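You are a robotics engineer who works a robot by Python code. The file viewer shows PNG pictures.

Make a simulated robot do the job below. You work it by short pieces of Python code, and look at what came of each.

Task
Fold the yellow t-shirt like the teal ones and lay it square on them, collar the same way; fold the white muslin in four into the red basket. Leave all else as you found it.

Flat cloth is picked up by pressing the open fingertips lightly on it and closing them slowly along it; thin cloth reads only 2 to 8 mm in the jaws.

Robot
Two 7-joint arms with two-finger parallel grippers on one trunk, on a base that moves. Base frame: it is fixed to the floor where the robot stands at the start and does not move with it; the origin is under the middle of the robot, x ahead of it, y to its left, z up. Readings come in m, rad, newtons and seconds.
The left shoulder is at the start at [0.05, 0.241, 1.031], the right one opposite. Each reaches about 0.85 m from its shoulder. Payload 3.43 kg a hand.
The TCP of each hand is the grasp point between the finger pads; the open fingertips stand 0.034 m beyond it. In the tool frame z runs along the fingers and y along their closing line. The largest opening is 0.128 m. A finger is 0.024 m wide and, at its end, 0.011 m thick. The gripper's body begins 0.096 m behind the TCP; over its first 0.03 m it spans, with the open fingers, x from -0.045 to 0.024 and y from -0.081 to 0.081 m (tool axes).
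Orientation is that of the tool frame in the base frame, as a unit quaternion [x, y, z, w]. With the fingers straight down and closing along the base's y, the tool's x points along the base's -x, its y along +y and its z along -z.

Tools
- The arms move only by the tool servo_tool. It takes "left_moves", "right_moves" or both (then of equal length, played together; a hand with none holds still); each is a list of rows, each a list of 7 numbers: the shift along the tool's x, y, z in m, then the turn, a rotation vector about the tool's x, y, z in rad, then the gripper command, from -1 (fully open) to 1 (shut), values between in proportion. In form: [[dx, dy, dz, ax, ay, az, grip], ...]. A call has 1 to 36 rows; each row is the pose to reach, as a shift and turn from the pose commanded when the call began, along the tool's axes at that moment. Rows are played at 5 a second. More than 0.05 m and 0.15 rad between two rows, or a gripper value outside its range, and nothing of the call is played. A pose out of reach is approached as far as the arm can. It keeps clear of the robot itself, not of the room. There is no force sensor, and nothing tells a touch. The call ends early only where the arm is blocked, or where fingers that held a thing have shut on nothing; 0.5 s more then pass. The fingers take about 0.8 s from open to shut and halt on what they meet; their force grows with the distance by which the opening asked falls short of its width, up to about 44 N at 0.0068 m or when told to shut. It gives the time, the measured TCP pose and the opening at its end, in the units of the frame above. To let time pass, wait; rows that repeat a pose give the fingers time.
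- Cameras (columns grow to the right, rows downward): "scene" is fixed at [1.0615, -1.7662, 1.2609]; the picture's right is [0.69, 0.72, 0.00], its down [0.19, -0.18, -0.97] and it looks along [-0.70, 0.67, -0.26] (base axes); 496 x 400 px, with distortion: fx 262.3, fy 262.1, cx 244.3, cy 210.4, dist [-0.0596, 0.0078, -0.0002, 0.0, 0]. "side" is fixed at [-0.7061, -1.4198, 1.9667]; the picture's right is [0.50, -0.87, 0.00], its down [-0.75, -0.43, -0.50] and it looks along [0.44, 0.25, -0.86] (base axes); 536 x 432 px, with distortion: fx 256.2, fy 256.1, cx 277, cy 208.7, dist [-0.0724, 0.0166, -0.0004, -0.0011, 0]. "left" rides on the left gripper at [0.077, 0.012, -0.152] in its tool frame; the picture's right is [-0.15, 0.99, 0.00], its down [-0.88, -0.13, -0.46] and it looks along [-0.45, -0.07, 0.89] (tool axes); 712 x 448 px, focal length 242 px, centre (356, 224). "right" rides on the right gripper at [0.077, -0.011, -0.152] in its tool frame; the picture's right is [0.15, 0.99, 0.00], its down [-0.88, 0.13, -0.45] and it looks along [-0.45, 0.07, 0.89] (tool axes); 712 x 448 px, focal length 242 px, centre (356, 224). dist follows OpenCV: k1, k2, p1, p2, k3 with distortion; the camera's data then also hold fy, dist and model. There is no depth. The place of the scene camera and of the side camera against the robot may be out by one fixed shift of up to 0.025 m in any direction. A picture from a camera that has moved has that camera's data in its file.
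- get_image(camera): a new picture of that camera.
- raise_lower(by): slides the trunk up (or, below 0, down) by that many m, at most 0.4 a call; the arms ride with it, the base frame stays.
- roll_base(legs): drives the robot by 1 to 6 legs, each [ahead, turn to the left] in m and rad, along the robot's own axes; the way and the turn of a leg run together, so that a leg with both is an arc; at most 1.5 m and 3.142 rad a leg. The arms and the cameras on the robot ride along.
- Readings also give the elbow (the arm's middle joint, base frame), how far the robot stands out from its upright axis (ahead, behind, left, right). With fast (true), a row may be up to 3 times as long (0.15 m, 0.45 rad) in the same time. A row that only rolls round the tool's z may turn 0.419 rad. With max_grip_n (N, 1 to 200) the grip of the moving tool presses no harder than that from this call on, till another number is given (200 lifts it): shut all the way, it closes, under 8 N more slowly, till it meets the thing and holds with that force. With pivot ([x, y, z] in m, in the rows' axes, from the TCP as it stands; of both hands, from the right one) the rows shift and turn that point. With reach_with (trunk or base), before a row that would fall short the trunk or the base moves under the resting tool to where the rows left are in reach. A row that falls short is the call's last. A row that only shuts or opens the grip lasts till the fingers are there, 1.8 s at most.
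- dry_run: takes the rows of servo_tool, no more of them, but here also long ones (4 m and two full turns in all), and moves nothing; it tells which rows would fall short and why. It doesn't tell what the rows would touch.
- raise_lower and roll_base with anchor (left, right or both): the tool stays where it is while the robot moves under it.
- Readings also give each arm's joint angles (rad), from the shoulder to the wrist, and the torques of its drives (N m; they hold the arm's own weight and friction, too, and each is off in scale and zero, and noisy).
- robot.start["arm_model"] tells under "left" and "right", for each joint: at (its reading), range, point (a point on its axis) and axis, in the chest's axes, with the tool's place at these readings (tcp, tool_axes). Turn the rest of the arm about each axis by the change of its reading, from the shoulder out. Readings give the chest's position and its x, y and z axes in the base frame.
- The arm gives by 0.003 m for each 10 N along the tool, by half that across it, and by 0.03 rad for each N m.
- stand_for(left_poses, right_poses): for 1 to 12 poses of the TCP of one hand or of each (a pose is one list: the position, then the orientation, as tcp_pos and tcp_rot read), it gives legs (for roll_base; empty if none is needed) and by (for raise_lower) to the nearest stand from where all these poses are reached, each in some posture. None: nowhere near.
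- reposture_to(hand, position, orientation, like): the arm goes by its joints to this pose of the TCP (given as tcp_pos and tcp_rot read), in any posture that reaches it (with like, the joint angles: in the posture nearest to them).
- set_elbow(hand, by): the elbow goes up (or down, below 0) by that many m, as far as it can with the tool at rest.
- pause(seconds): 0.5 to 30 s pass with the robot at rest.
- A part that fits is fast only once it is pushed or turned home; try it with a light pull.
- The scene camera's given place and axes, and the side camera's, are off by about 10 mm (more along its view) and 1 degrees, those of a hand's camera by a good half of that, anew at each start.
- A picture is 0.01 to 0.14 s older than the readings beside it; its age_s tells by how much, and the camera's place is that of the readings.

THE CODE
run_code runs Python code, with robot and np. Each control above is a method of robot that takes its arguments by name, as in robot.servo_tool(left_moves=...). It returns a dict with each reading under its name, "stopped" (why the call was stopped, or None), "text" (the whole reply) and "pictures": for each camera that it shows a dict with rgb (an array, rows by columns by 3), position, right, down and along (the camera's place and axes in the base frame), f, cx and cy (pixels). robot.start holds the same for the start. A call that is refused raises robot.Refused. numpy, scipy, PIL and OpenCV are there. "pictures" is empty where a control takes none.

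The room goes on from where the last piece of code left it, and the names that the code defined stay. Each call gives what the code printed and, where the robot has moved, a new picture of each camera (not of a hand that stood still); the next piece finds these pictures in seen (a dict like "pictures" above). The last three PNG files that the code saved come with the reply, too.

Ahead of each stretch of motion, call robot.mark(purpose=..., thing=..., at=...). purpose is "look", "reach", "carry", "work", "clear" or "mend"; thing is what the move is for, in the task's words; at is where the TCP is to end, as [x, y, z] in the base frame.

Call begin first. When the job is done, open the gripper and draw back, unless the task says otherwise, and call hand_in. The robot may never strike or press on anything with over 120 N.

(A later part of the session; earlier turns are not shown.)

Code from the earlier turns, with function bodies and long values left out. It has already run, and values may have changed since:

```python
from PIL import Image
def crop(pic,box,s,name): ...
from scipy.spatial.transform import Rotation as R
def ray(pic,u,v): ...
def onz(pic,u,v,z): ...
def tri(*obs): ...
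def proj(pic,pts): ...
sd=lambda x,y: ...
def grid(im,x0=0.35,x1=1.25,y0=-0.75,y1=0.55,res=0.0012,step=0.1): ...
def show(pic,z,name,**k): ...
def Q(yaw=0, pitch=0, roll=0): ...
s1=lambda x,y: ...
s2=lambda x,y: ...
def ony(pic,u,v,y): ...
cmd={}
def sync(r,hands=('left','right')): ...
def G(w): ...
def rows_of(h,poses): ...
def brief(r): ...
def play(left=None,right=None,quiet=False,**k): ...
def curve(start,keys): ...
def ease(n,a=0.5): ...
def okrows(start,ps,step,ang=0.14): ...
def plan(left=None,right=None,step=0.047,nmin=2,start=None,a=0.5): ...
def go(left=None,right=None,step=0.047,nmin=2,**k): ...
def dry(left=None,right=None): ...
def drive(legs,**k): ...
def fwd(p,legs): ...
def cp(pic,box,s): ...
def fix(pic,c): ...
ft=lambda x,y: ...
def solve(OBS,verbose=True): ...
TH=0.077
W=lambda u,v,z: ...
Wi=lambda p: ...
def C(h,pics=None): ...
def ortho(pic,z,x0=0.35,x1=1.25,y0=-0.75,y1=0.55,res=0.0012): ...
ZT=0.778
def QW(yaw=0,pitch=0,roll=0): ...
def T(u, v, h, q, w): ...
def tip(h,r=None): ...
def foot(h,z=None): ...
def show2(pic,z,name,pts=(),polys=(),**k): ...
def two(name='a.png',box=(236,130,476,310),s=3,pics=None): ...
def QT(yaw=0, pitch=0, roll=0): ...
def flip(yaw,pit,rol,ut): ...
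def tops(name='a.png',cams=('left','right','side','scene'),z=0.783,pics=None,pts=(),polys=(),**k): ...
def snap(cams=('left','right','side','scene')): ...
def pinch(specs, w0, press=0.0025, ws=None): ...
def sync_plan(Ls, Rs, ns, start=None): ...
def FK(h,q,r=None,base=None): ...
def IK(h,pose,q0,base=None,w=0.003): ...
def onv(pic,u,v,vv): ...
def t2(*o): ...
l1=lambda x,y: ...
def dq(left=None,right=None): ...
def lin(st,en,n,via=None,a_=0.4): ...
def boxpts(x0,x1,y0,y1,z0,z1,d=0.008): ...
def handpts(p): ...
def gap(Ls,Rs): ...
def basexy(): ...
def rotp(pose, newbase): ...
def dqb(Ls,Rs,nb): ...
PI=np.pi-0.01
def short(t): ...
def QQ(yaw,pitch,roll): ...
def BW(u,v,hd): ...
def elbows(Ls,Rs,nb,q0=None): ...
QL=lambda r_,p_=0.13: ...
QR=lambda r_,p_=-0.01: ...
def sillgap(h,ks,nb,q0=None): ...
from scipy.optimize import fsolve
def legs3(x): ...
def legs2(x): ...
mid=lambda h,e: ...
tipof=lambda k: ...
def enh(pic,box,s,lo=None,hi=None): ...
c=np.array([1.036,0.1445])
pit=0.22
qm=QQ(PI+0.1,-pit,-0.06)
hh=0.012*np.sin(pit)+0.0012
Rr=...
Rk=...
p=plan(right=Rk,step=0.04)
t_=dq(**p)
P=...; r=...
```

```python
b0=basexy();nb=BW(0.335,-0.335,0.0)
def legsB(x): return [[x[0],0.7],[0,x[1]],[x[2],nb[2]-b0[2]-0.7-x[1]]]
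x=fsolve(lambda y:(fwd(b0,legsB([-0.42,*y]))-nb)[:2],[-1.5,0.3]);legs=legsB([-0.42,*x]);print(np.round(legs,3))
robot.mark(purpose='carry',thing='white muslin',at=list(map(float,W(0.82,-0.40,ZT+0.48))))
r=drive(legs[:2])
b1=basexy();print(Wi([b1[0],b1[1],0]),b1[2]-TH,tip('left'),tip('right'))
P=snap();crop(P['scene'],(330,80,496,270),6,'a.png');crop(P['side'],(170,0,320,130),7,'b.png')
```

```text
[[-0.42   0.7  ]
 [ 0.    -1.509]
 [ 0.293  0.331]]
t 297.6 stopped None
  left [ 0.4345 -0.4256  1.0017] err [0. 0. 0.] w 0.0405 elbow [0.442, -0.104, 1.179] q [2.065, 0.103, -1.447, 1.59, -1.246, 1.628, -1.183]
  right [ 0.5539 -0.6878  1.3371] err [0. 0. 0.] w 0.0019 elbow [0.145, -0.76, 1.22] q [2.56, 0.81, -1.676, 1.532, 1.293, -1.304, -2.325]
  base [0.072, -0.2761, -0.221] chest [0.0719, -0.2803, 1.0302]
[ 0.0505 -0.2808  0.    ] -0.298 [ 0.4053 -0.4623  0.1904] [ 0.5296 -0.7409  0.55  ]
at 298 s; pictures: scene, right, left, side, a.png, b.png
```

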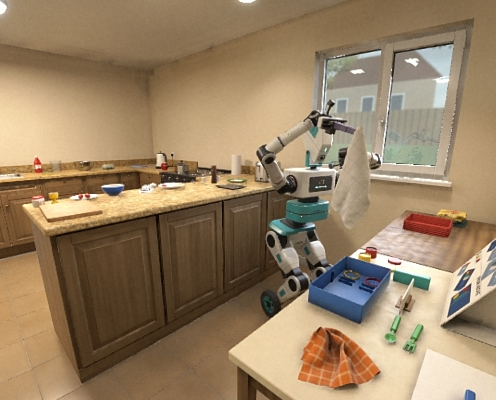

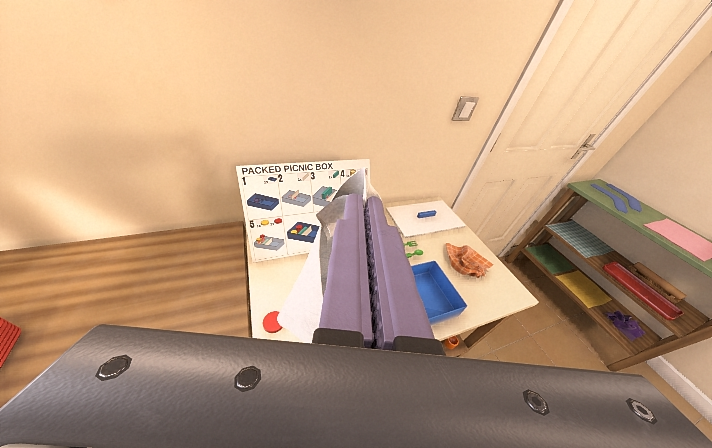

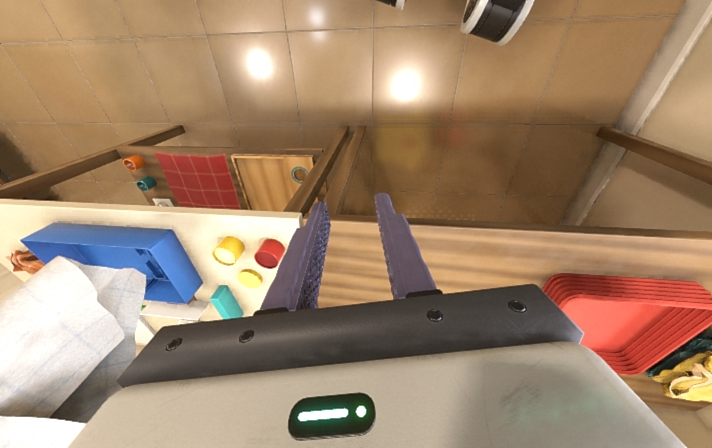

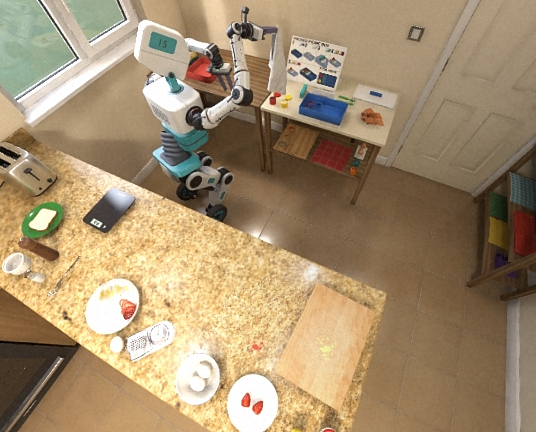

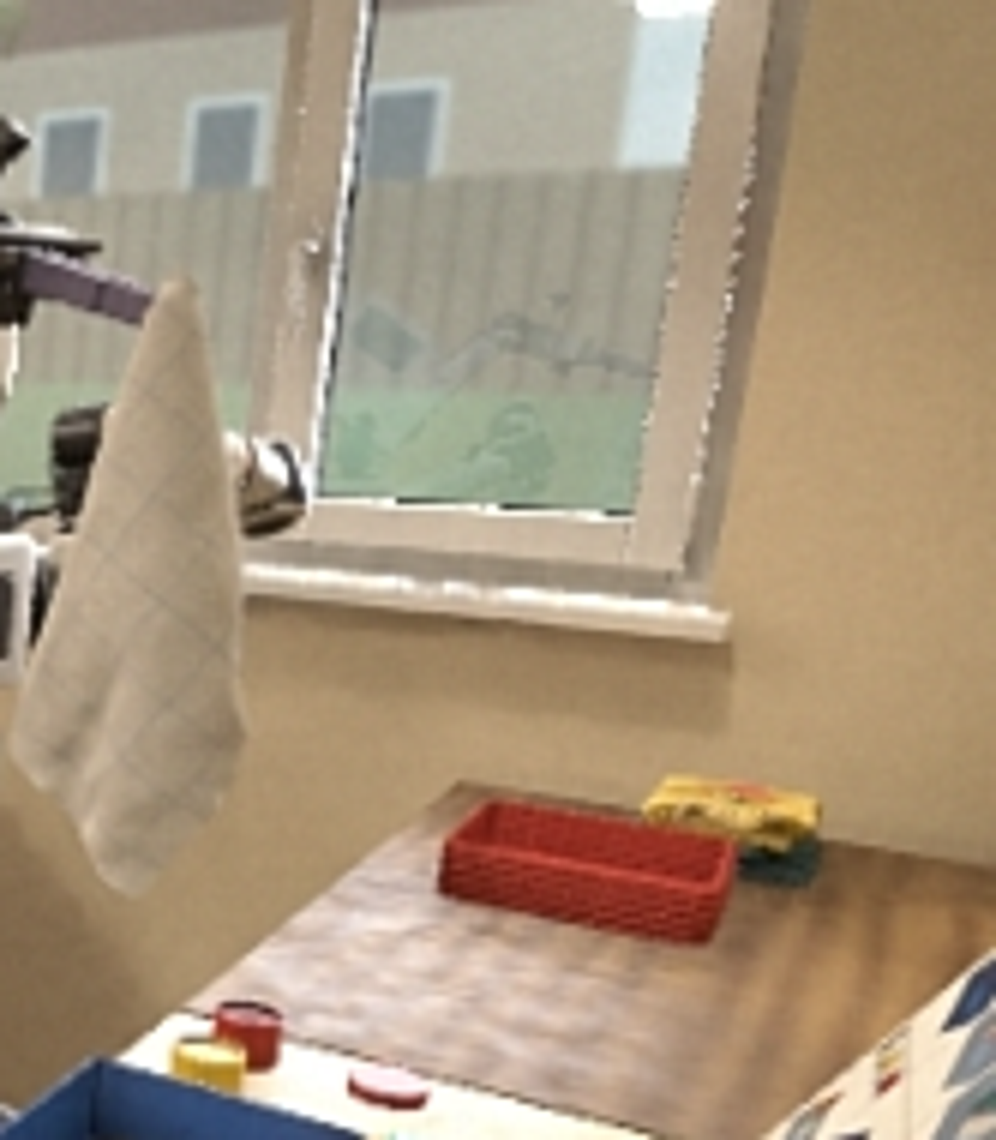

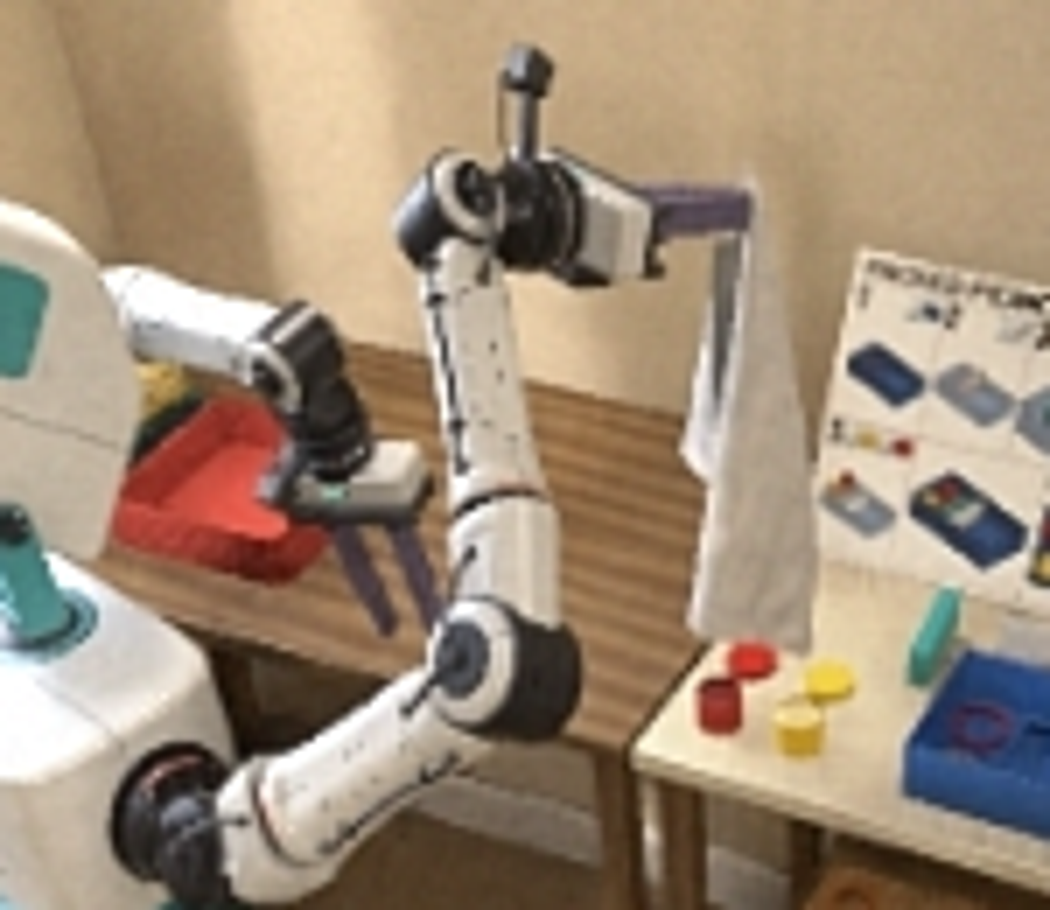

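```python
b0=basexy()
x=fsolve(lambda y:(fwd(b0,[[y[0],y[1]]])-nb)[:2],[0.29,0.3]);print(x,fwd(b0,[x])[2]-TH)
nb2=fwd(b0,[x])
Rc=rotp(T(0.89,-0.41,0.49,QQ(PI+0.45,-1.25,0),0),nb2);Lc=rotp(T(0.775,-0.2,0.2,QQ(PI-1.0,-1.3,0),0.06),nb2)
Lm=rotp(T(0.76,-0.25,0.2,QQ(1.3,-0.3,-0.4),0.05),nb2)
p=plan(left=[Lm,Lc],right=[Rc])
t_=dq(**p);print(len(p['left']),t_)
print([np.round(tipof(k),2).tolist() for k in p['left'][::3]],[np.round(tipof(k),2).tolist() for k in p['right'][::3]])
print(elbows(p['left'],p['right'],b0))
```

```text
[0.2901 0.2196] -0.07843100525506831
20 every row is in reach
[[0.41, -0.45, 0.19], [0.44, -0.4, 0.19], [0.46, -0.34, 0.19], [0.48, -0.3, 0.2], [0.49, -0.27, 0.2], [0.5, -0.25, 0.2], [0.51, -0.25, 0.2]] [[0.53, -0.73, 0.55], [0.54, -0.7, 0.54], [0.55, -0.66, 0.53], [0.55, -0.61, 0.52], [0.56, -0.56, 0.51], [0.57, -0.51, 0.5], [0.57, -0.48, 0.49]]
{'left': (array([0.239, 0.238, 1.033]), array([ 1.55,  1.71, -1.47,  2.39, -0.87,  0.41, -0.67]), np.float64(0.0)), 'right': (array([ 0.15 , -0.737,  1.222]), array([ 2.39,  0.63, -1.53,  1.67,  1.51, -1.  , -2.36]), np.float64(0.0))}
at 301 s; pictures: scene, side
```

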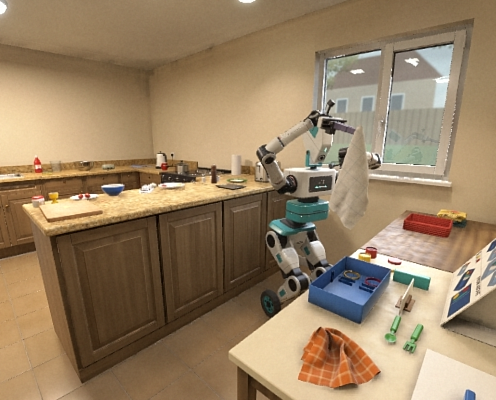

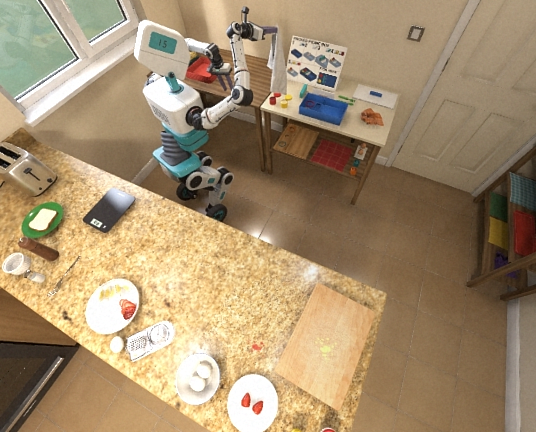

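```python
leg=[0.287,0.27];nb2=fwd(b0,[leg]);print(Wi([nb2[0],nb2[1],0]),nb2[2]-TH)
Rc=rotp(T(0.89,-0.41,0.49,QQ(PI+0.45,-1.25,0),0),nb2);Lc=rotp(T(0.775,-0.2,0.2,QQ(PI-1.0,-1.3,0),0.06),nb2)
Lm=rotp(T(0.76,-0.25,0.2,QQ(1.3,-0.3,-0.4),0.05),nb2)
p=plan(left=[Lm,Lc],right=[Rc])
t_=dq(**p);print(len(p['left']),t_)
if 'every row' in t_:
    r=play(**p)
    r=drive([leg])
    b1=basexy();print(Wi([b1[0],b1[1],0]),b1[2]-TH,tip('left'),tip('right'))
    P=snap();crop(P['scene'],(380,80,496,270),5,'a.png');crop(P['side'],(200,0,320,110),7,'b.png')
    Image.fromarray(P['left']['rgb']).resize((1424,896),Image.BICUBIC).save('c.png')
```

```text
[ 0.3329 -0.3273  0.    ] -0.027999999999999983
20 every row is in reach
t 305.6 stopped None
  left [ 0.5185 -0.205   0.9875] err [-0.      0.0004  0.0004] w 0.0583 elbow [0.253, 0.244, 1.034] q [1.438, 1.6, -1.36, 2.353, -0.913, 0.394, -0.621]
  right [ 0.5718 -0.4725  1.2788] err [ 0.0002 -0.0004  0.0001] w 0.0019 elbow [0.194, -0.742, 1.216] q [2.395, 0.691, -1.531, 1.705, 1.503, -1.03, -2.353]
  base [0.072, -0.2762, -0.221] chest [0.0719, -0.2803, 1.0309]
t 307.9 stopped None
  left [ 0.7718 -0.1183  0.9872] err [0. 0. 0.] w 0.0583 elbow [0.399, 0.247, 1.034] q [1.436, 1.599, -1.36, 2.354, -0.918, 0.393, -0.618]
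  right [ 0.8927 -0.3621  1.2785] err [0. 0. 0.] w 0.0019 elbow [0.597, -0.72, 1.216] q [2.395, 0.691, -1.529, 1.705, 1.501, -1.031, -2.351]
  base [0.3602, -0.3082, 0.045] chest [0.36, -0.3066, 1.0309]
[ 0.3354 -0.335   0.    ] -0.032 [ 0.7776 -0.2052  0.2001] [ 0.8915 -0.4161  0.4898]
at 308 s; pictures: scene, right, left, side, a.png, b.png, c.png
```

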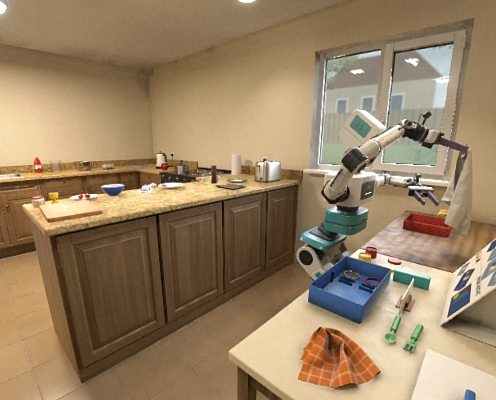

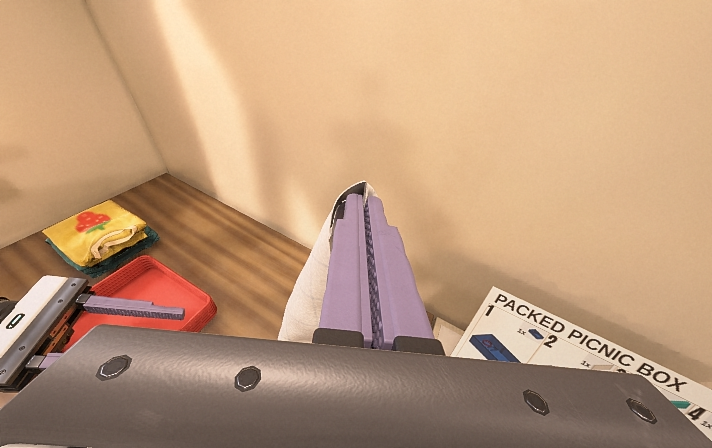

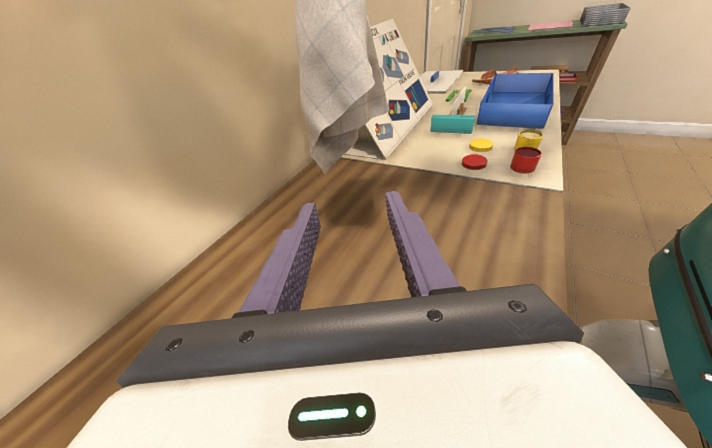

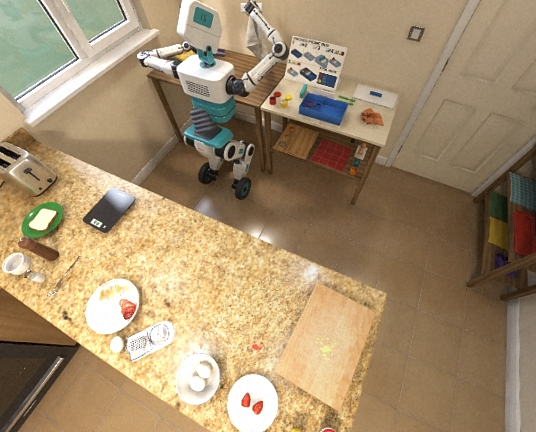

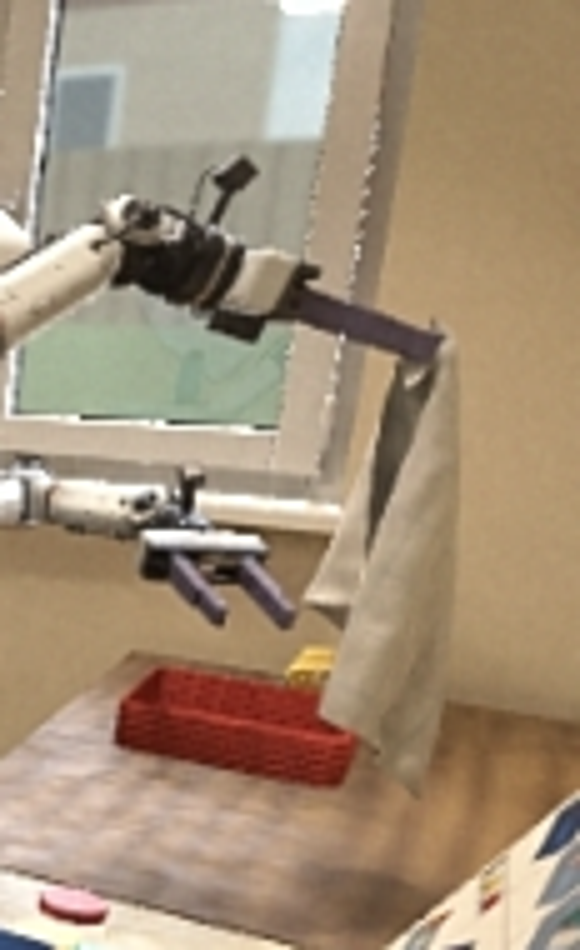

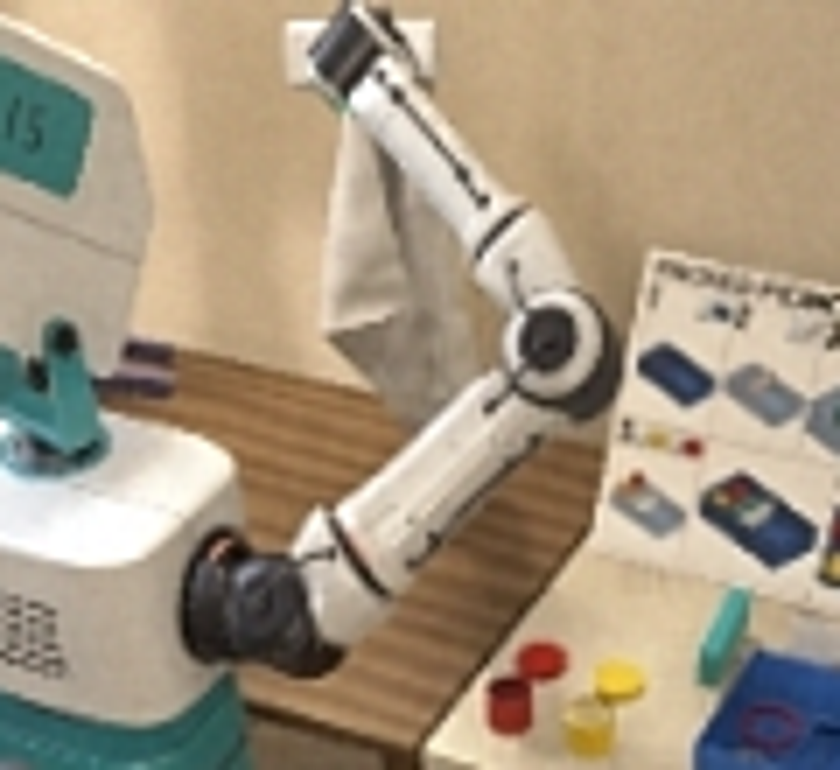

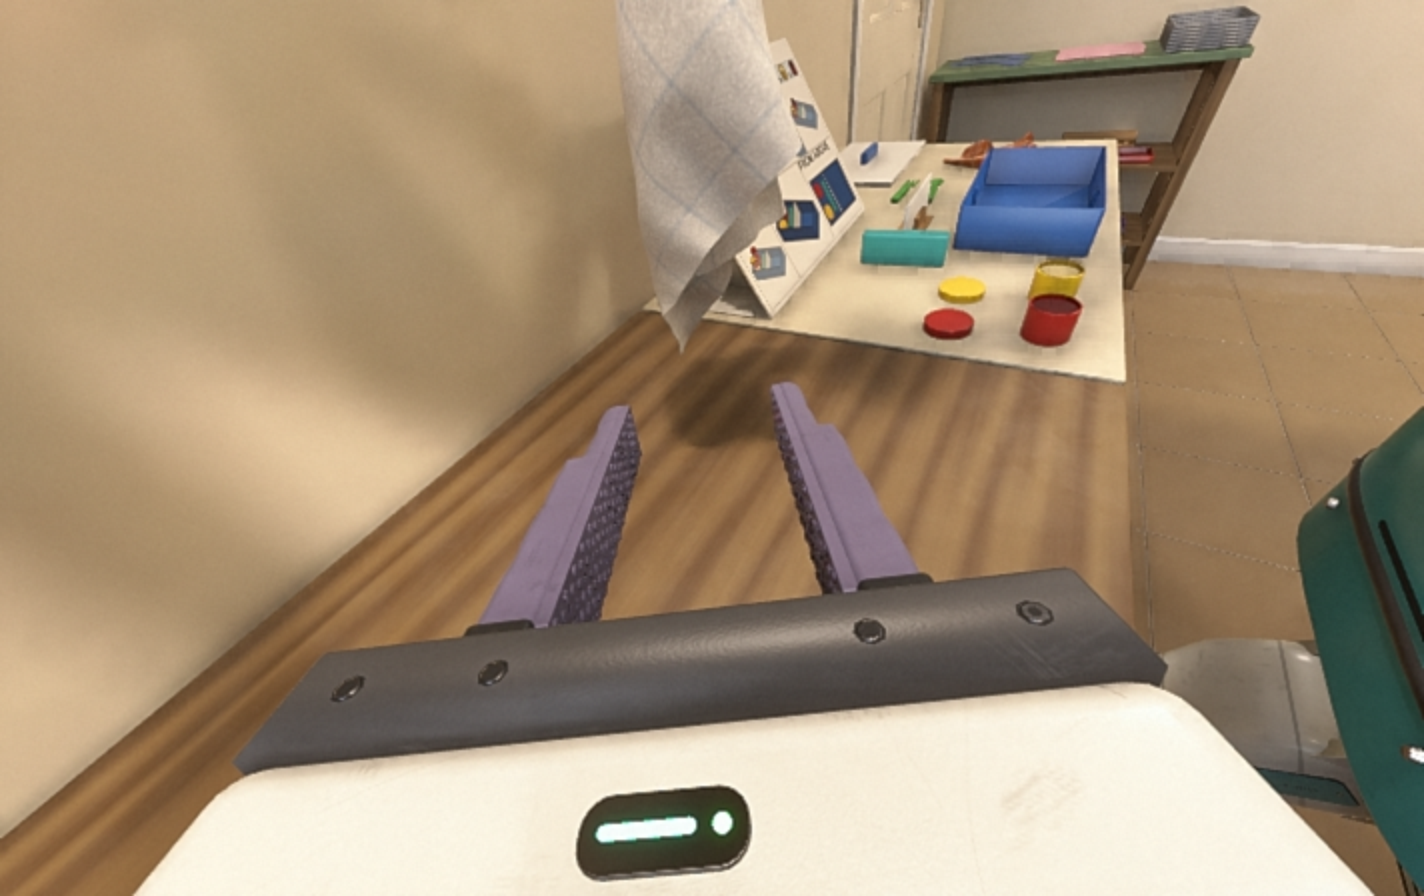

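```python
r=robot.pause(seconds=4)
Pa=snap(('left',));r=robot.pause(seconds=0.5)
P=snap()
print(np.abs(Pa['left']['rgb'].astype(int)-P['left']['rgb']).max(2)[0:180,280:400].__gt__(40).mean())
crop(P['scene'],(426,130,496,245),9,'a.png');crop(P['side'],(230,0,290,70),13,'b.png');crop(P['left'],(270,0,430,190),6,'c.png')
```

```text
0.0062037037037037035
at 315 s; pictures: scene, side, a.png, b.png, c.png
```

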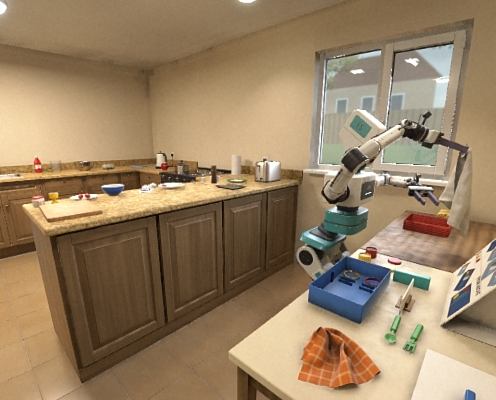

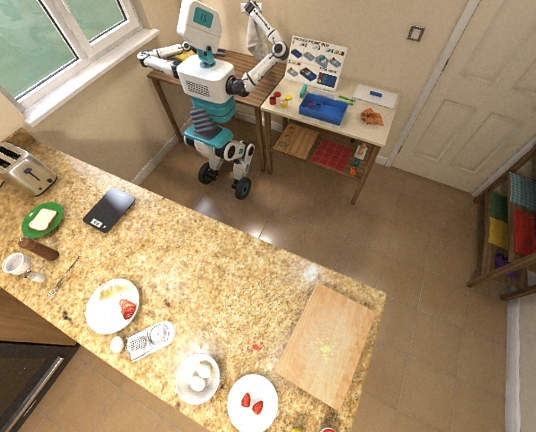

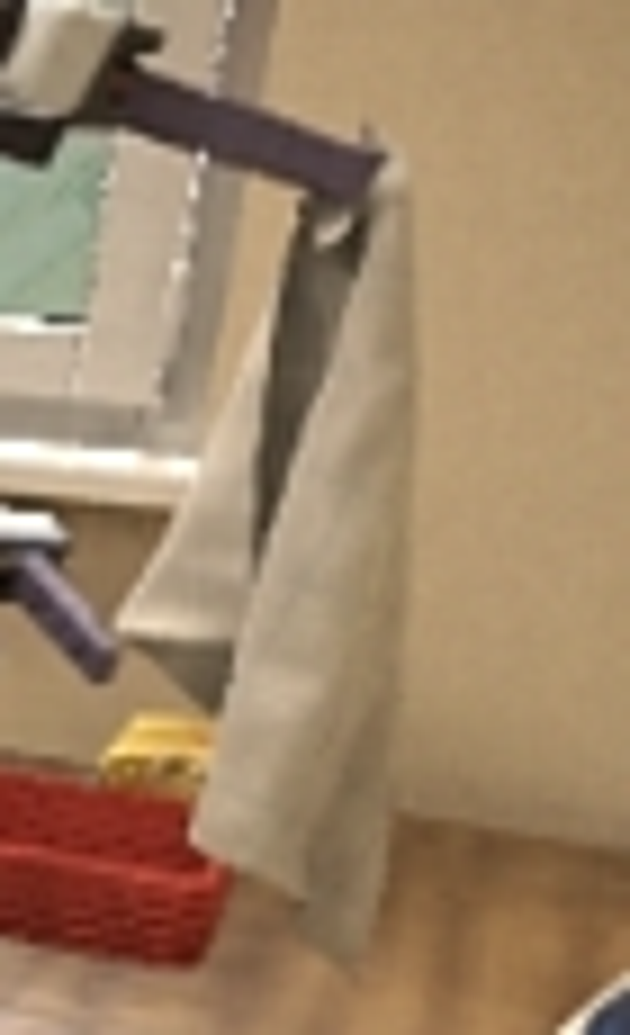

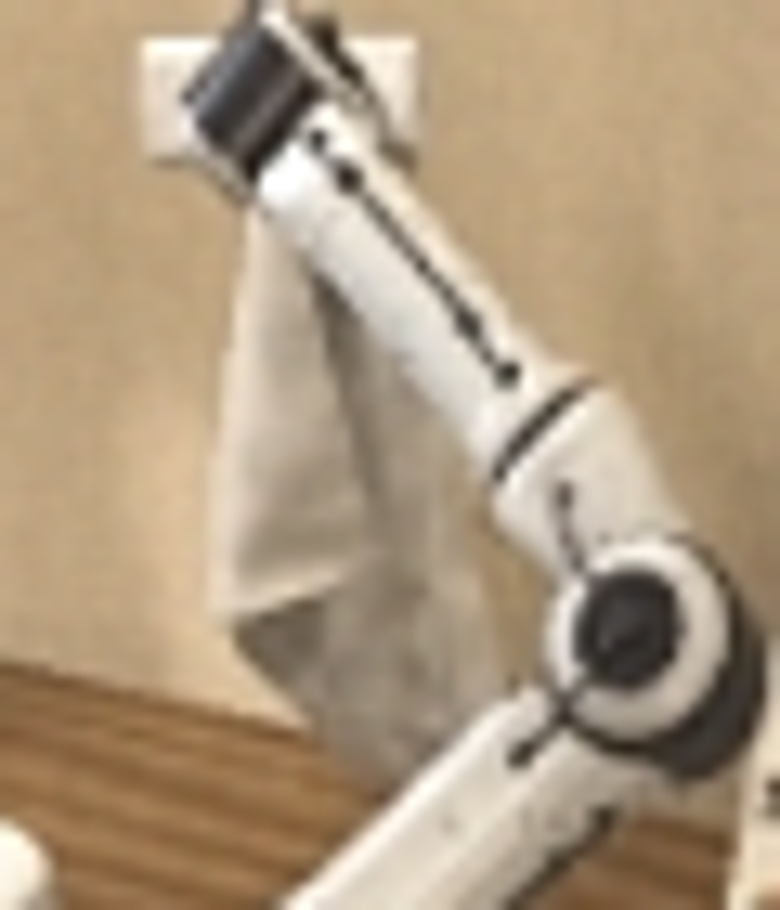

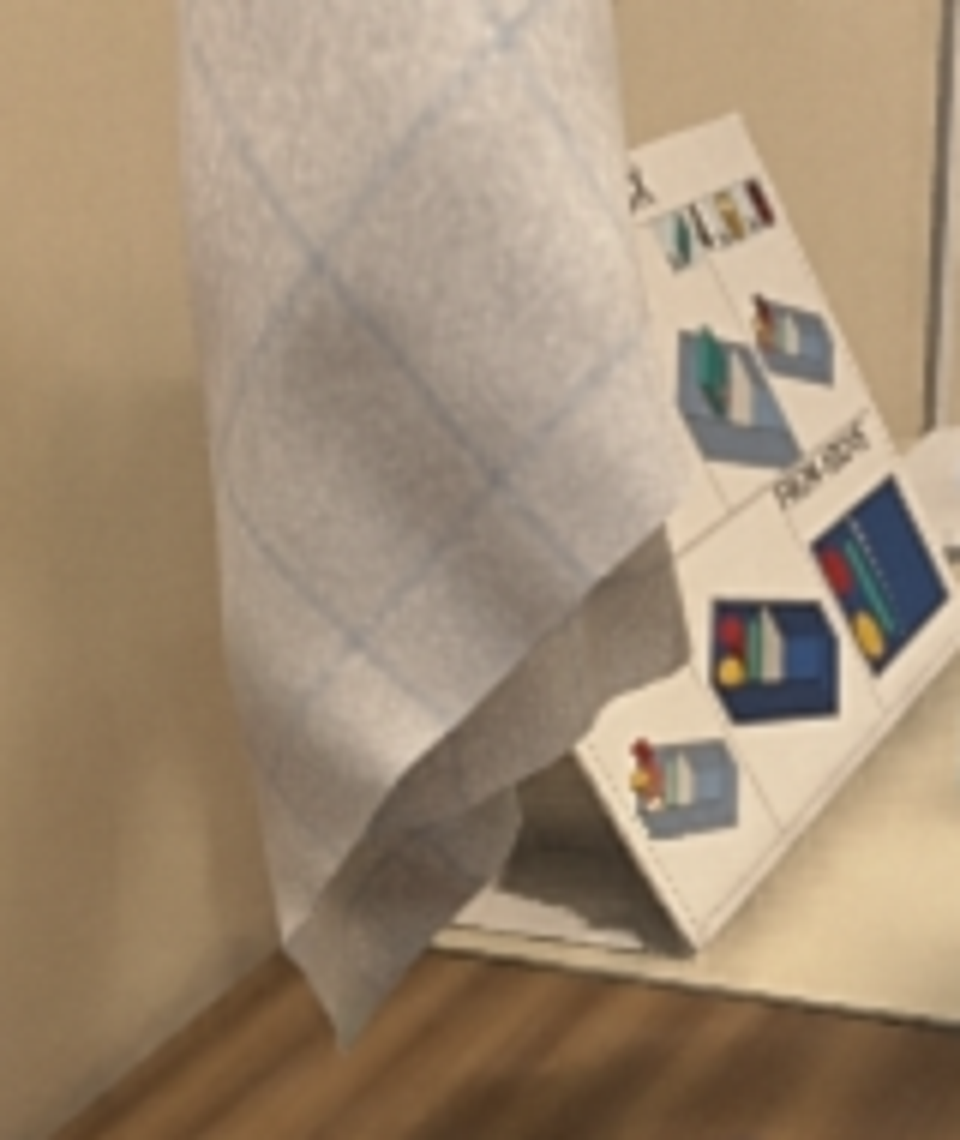

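```python
A_=cp(C('scene',P),(426,130,496,245),9);B_=cp(C('side',P),(230,0,290,70),13);C_=cp(C('left',P),(270,0,430,190),6)
top=tip('right')
def show(n,*o):
    p_,e=t2(*o);print(n,np.round(p_,3),e,'from pinch',round(float(np.linalg.norm(p_-top)),3))
show('F1',A_(117,632),B_(222,620),C_(692,492))
show('F2',A_(190,843),C_(688,665))
show('F2b',A_(190,843),C_(515,800))
show('bottom',A_(352,972),C_(345,1050))
show('K1',B_(368,562),A_(235,645))
show('mid',A_(300,900),C_(505,870))
print(top)
Image.fromarray(enh(P['scene'],(426,130,496,245),9,70,230)).save('a.png');Image.fromarray(enh(P['side'],(235,10,285,65),16,70,230)).save('b.png')
```

```text
F1 [ 0.821 -0.379  0.251] [0.0018 0.0017 0.0025] from pinch 0.251
F2 [ 0.879 -0.502  0.174] [0.0028 0.0028] from pinch 0.327
F2b [ 0.884 -0.415  0.162] [0.0136 0.0136] from pinch 0.328
bottom [ 0.952 -0.387  0.095] [0.0016 0.0016] from pinch 0.401
K1 [ 0.878 -0.44   0.263] [0.0029 0.0029] from pinch 0.228
mid [ 0.921 -0.44   0.137] [0.0034 0.0034] from pinch 0.355
[ 0.8915 -0.4161  0.4898]
at 315 s; pictures: a.png, b.png
```

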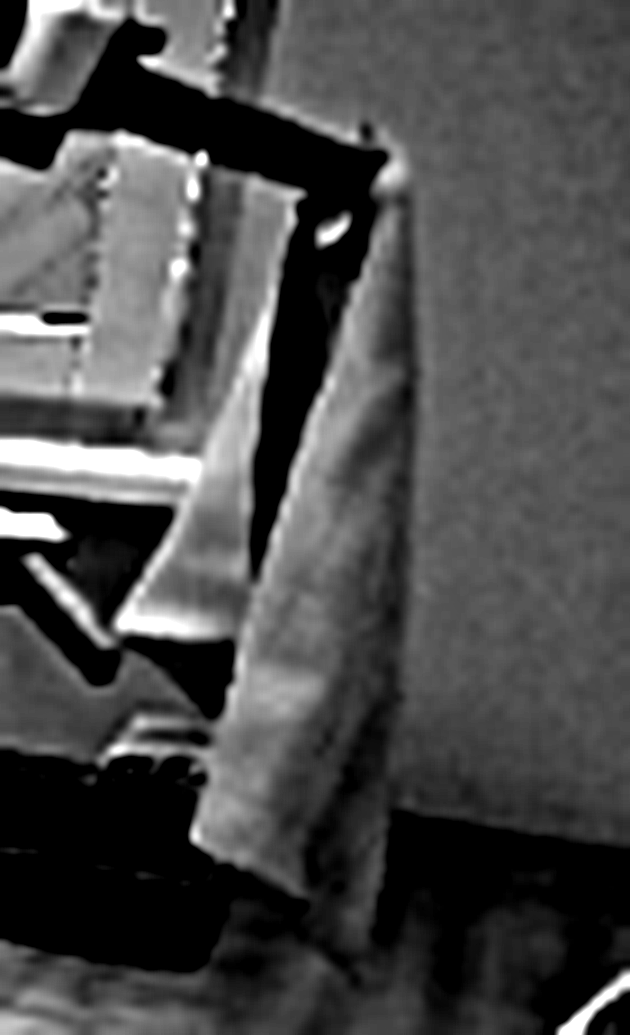

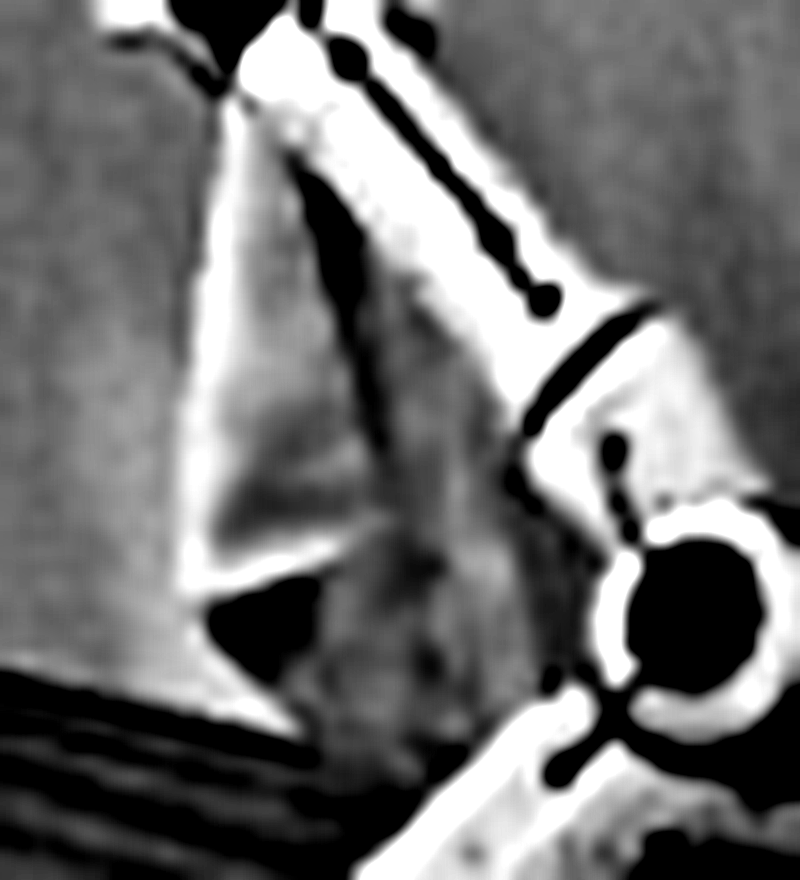

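```python
edgeL=np.array([(688,665),(640,690),(600,710),(590,735),(560,760),(520,785),(518,830),(500,880),(430,950),(345,1050)],float)
el=np.vstack([np.linspace(edgeL[i],edgeL[i+1],20) for i in range(len(edgeL)-1)])
for sp in ((215,857),(245,870),(275,885),(300,900),(325,945)):
    res=[(t2(A_(*sp),C_(*e))) for e in el];j=int(np.argmin([x[1].sum() for x in res]));print(sp,np.round(el[j]),np.round(res[j][0],3),res[j][1])
B0=t2(A_(190,843),C_(688,665))[0];print(B0)
```

```text
(215, 857) [688. 665.] [ 0.888 -0.516  0.171] [0.0001 0.0001]
(245, 870) [645. 687.] [ 0.9   -0.51   0.166] [0.0001 0.0001]
(275, 885) [606. 707.] [ 0.913 -0.506  0.16 ] [0. 0.]
(300, 900) [547. 768.] [ 0.924 -0.482  0.149] [0. 0.]
(325, 945) [563. 757.] [ 0.937 -0.516  0.138] [0. 0.]
[ 0.879  -0.5021  0.1743]
at 315 s; pictures: none, as the robot has not moved
```

```python
az=-0.45
Bp=np.array([0.911,-0.375,0.183]);dirv=np.array([np.cos(az),np.sin(az),0])
def QH(az,pit,tw=0): return QQ(PI+az,-pit,0)*R.from_euler('z',tw)
for tw in (0.25,-0.25): print(tw,np.round(Wi(QH(az,1.5,tw).apply([1,0,0])),2))
```

```text
0.25 [-0.05 -0.25  0.97]
-0.25 [0.17 0.19 0.97]
at 315 s; pictures: none, as the robot has not moved
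```

```python
qg=QH(az,1.48,-0.15)
pre=Bp-0.075*dirv+[0,0,0.008]
robot.mark(purpose='reach',thing='white muslin',at=list(map(float,W(Bp[0],Bp[1],ZT+Bp[2]))))
Lp=lin(cmd['left'],T(*pre,qg,0.06),12,via=T(0.79,-0.285,0.195,QH(-0.7,1.4,-0.08),0.06),a_=0.8)
Rp=lin(cmd['right'],T(0.96,-0.30,0.50,QH(0,1.25),0),12,a_=1.0)
t_=dq(Lp,Rp);print(t_,okrows(cmd['left'],Lp,0.049),okrows(cmd['right'],Rp,0.049))
if 'every row' in t_:
    r=play(Lp,Rp);r=robot.pause(seconds=2.5)
    P=snap()
    crop(P['scene'],(426,130,496,245),9,'a.png');crop(P['left'],(236,0,476,300),4,'c.png')
```

```text
left hand would fall short: row 4, 5, 6, 7, 8, 9, 10, 11, 12 (row 4: joint 4 at its end (1 is at the shoulder); short by 0.003 m and 0.017 rad; another posture of the arm reaches the last pose; with reach_with the robot looks for a place from which the rows are in reach) True True
at 315 s; pictures: scene, side
```

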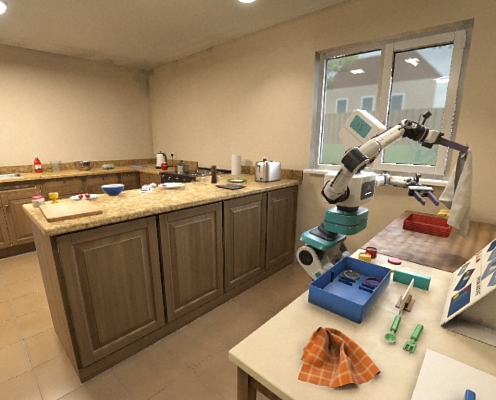

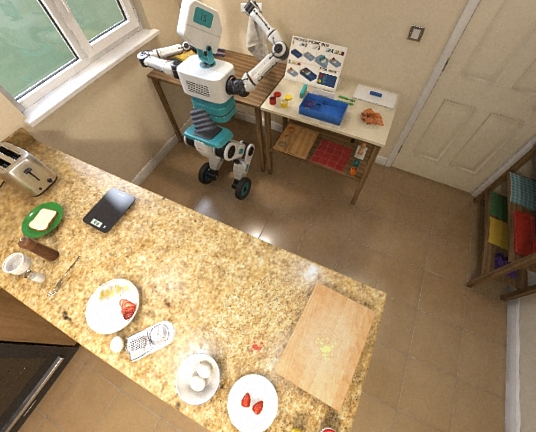

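```python
off=np.array([-0.011,-0.089,-0.317])
def handover(az,top):
    Bp=np.array(top)+R.from_euler('z',az).apply(off);d=np.array([np.cos(az),np.sin(az),0]);qg=QH(az,1.48,-0.15)
    pre=Bp-0.075*d+[0,0,0.008]
    Lp=lin(cmd['left'],T(*pre,qg,0.06),12,a_=0.8);Rp=lin(cmd['right'],T(*top,QH(0.45+az,1.25),0),12,a_=1.0)
    return Bp,d,qg,Lp,Rp
for az in (-0.6,-0.75,-0.9):
    for top in ((0.97,-0.33,0.5),(0.98,-0.38,0.5),(1.0,-0.36,0.49)):
        Bp,d,qg,Lp,Rp=handover(az,top)
        print(az,top,np.round(Bp,3),short(dq(Lp+[T(*(Bp+0.03*d),qg,0.06)],Rp+Rp[-1:])))
```

```text
-0.6 (0.97, -0.33, 0.5) [ 0.911 -0.397  0.183] left row 13  row 13: joint 1, 2 at its end (1 is at the shoulder); short by 0.078 m and 0.0 rad
-0.6 (0.98, -0.38, 0.5) [ 0.921 -0.447  0.183] left row 10, 11, 12, 13  row 10: joint 5 at its end (1 is at the shoulder); short by 0.018 m and 0.035 rad
-0.6 (1.0, -0.36, 0.49) [ 0.941 -0.427  0.173] left row 10, 11, 12, 13  row 10: joint 5 at its end (1 is at the shoulder); short by 0.005 m and 0.017 rad
-0.75 (0.97, -0.33, 0.5) [ 0.901 -0.388  0.183] OK
-0.75 (0.98, -0.38, 0.5) [ 0.911 -0.438  0.183] OK
-0.75 (1.0, -0.36, 0.49) [ 0.931 -0.418  0.173] OK
-0.9 (0.97, -0.33, 0.5) [ 0.893 -0.377  0.183] right row 10, 11, 12, 13  row 10: the arm would meet the robot's body; short by 0.007 m and 0.052 rad
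-0.9 (0.98, -0.38, 0.5) [ 0.903 -0.427  0.183] OK
-0.9 (1.0, -0.36, 0.49) [ 0.923 -0.407  0.173] right row 11, 12, 13  row 11: the arm would meet the robot's body; short by 0.01 m and 0.07 rad
at 315 s; pictures: scene, side
```

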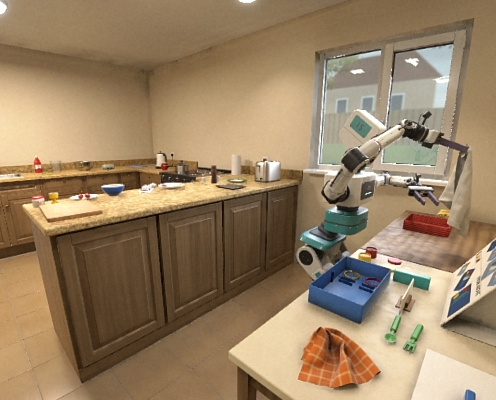

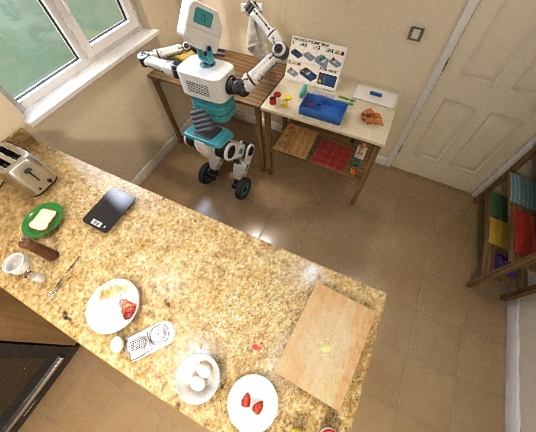

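```python
az=-0.8;top=(0.98,-0.375,0.5)
Bp,d,qg,Lp,Rp=handover(az,top)
t_=dq(Lp+[T(*(Bp+0.03*d),qg,0.06),T(0.88,-0.3,0.25,QT(1.8,0.2,-0.8),0),T(0.87,-0.19,0.33,QT(1.57,0.3,-0.1),0)],Rp+Rp[-1:]+[T(0.93,-0.48,0.42,QH(0.3,1.0),0),T(0.87,-0.51,0.33,QH(0.9,0.7),0)]);print(Bp,t_,okrows(cmd['left'],Lp,0.049),okrows(cmd['right'],Rp,0.049))
if 'every row' in dq(Lp,Rp):
    robot.mark(purpose='reach',thing='white muslin',at=list(map(float,W(Bp[0],Bp[1],ZT+Bp[2]))))
    r=play(Lp,Rp);r=robot.pause(seconds=2.5)
    P=snap()
    crop(P['scene'],(426,130,496,245),9,'a.png');crop(P['left'],(236,0,476,300),4,'c.png')
```

```text
[ 0.9085 -0.4291  0.183 ] right hand would fall short: row 15 (row 15: joint 7 at its end (1 is at the shoulder); short by 0.031 m and 0.192 rad; another posture of the arm reaches the last pose; with reach_with the robot looks for a place from which the rows are in reach) True True
t 318.2 stopped None
  left [ 0.8578 -0.2853  0.9727] err [0.0004 0.0004 0.0006] w 0.0583 elbow [0.587, 0.132, 0.878] q [0.855, 0.7, -0.932, 2.276, -2.794, 0.747, 0.934]
  right [ 0.9749 -0.2894  1.2882] err [-0.0001  0.0001 -0.0005] w 0.0019 elbow [0.618, -0.472, 1.26] q [2.435, -0.15, -1.801, 0.866, 1.244, -1.484, -1.916]
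  base [0.3588, -0.3085, 0.04] chest [0.3604, -0.3065, 1.0316]
at 321 s; pictures: scene, right, left, side, a.png, c.png
```

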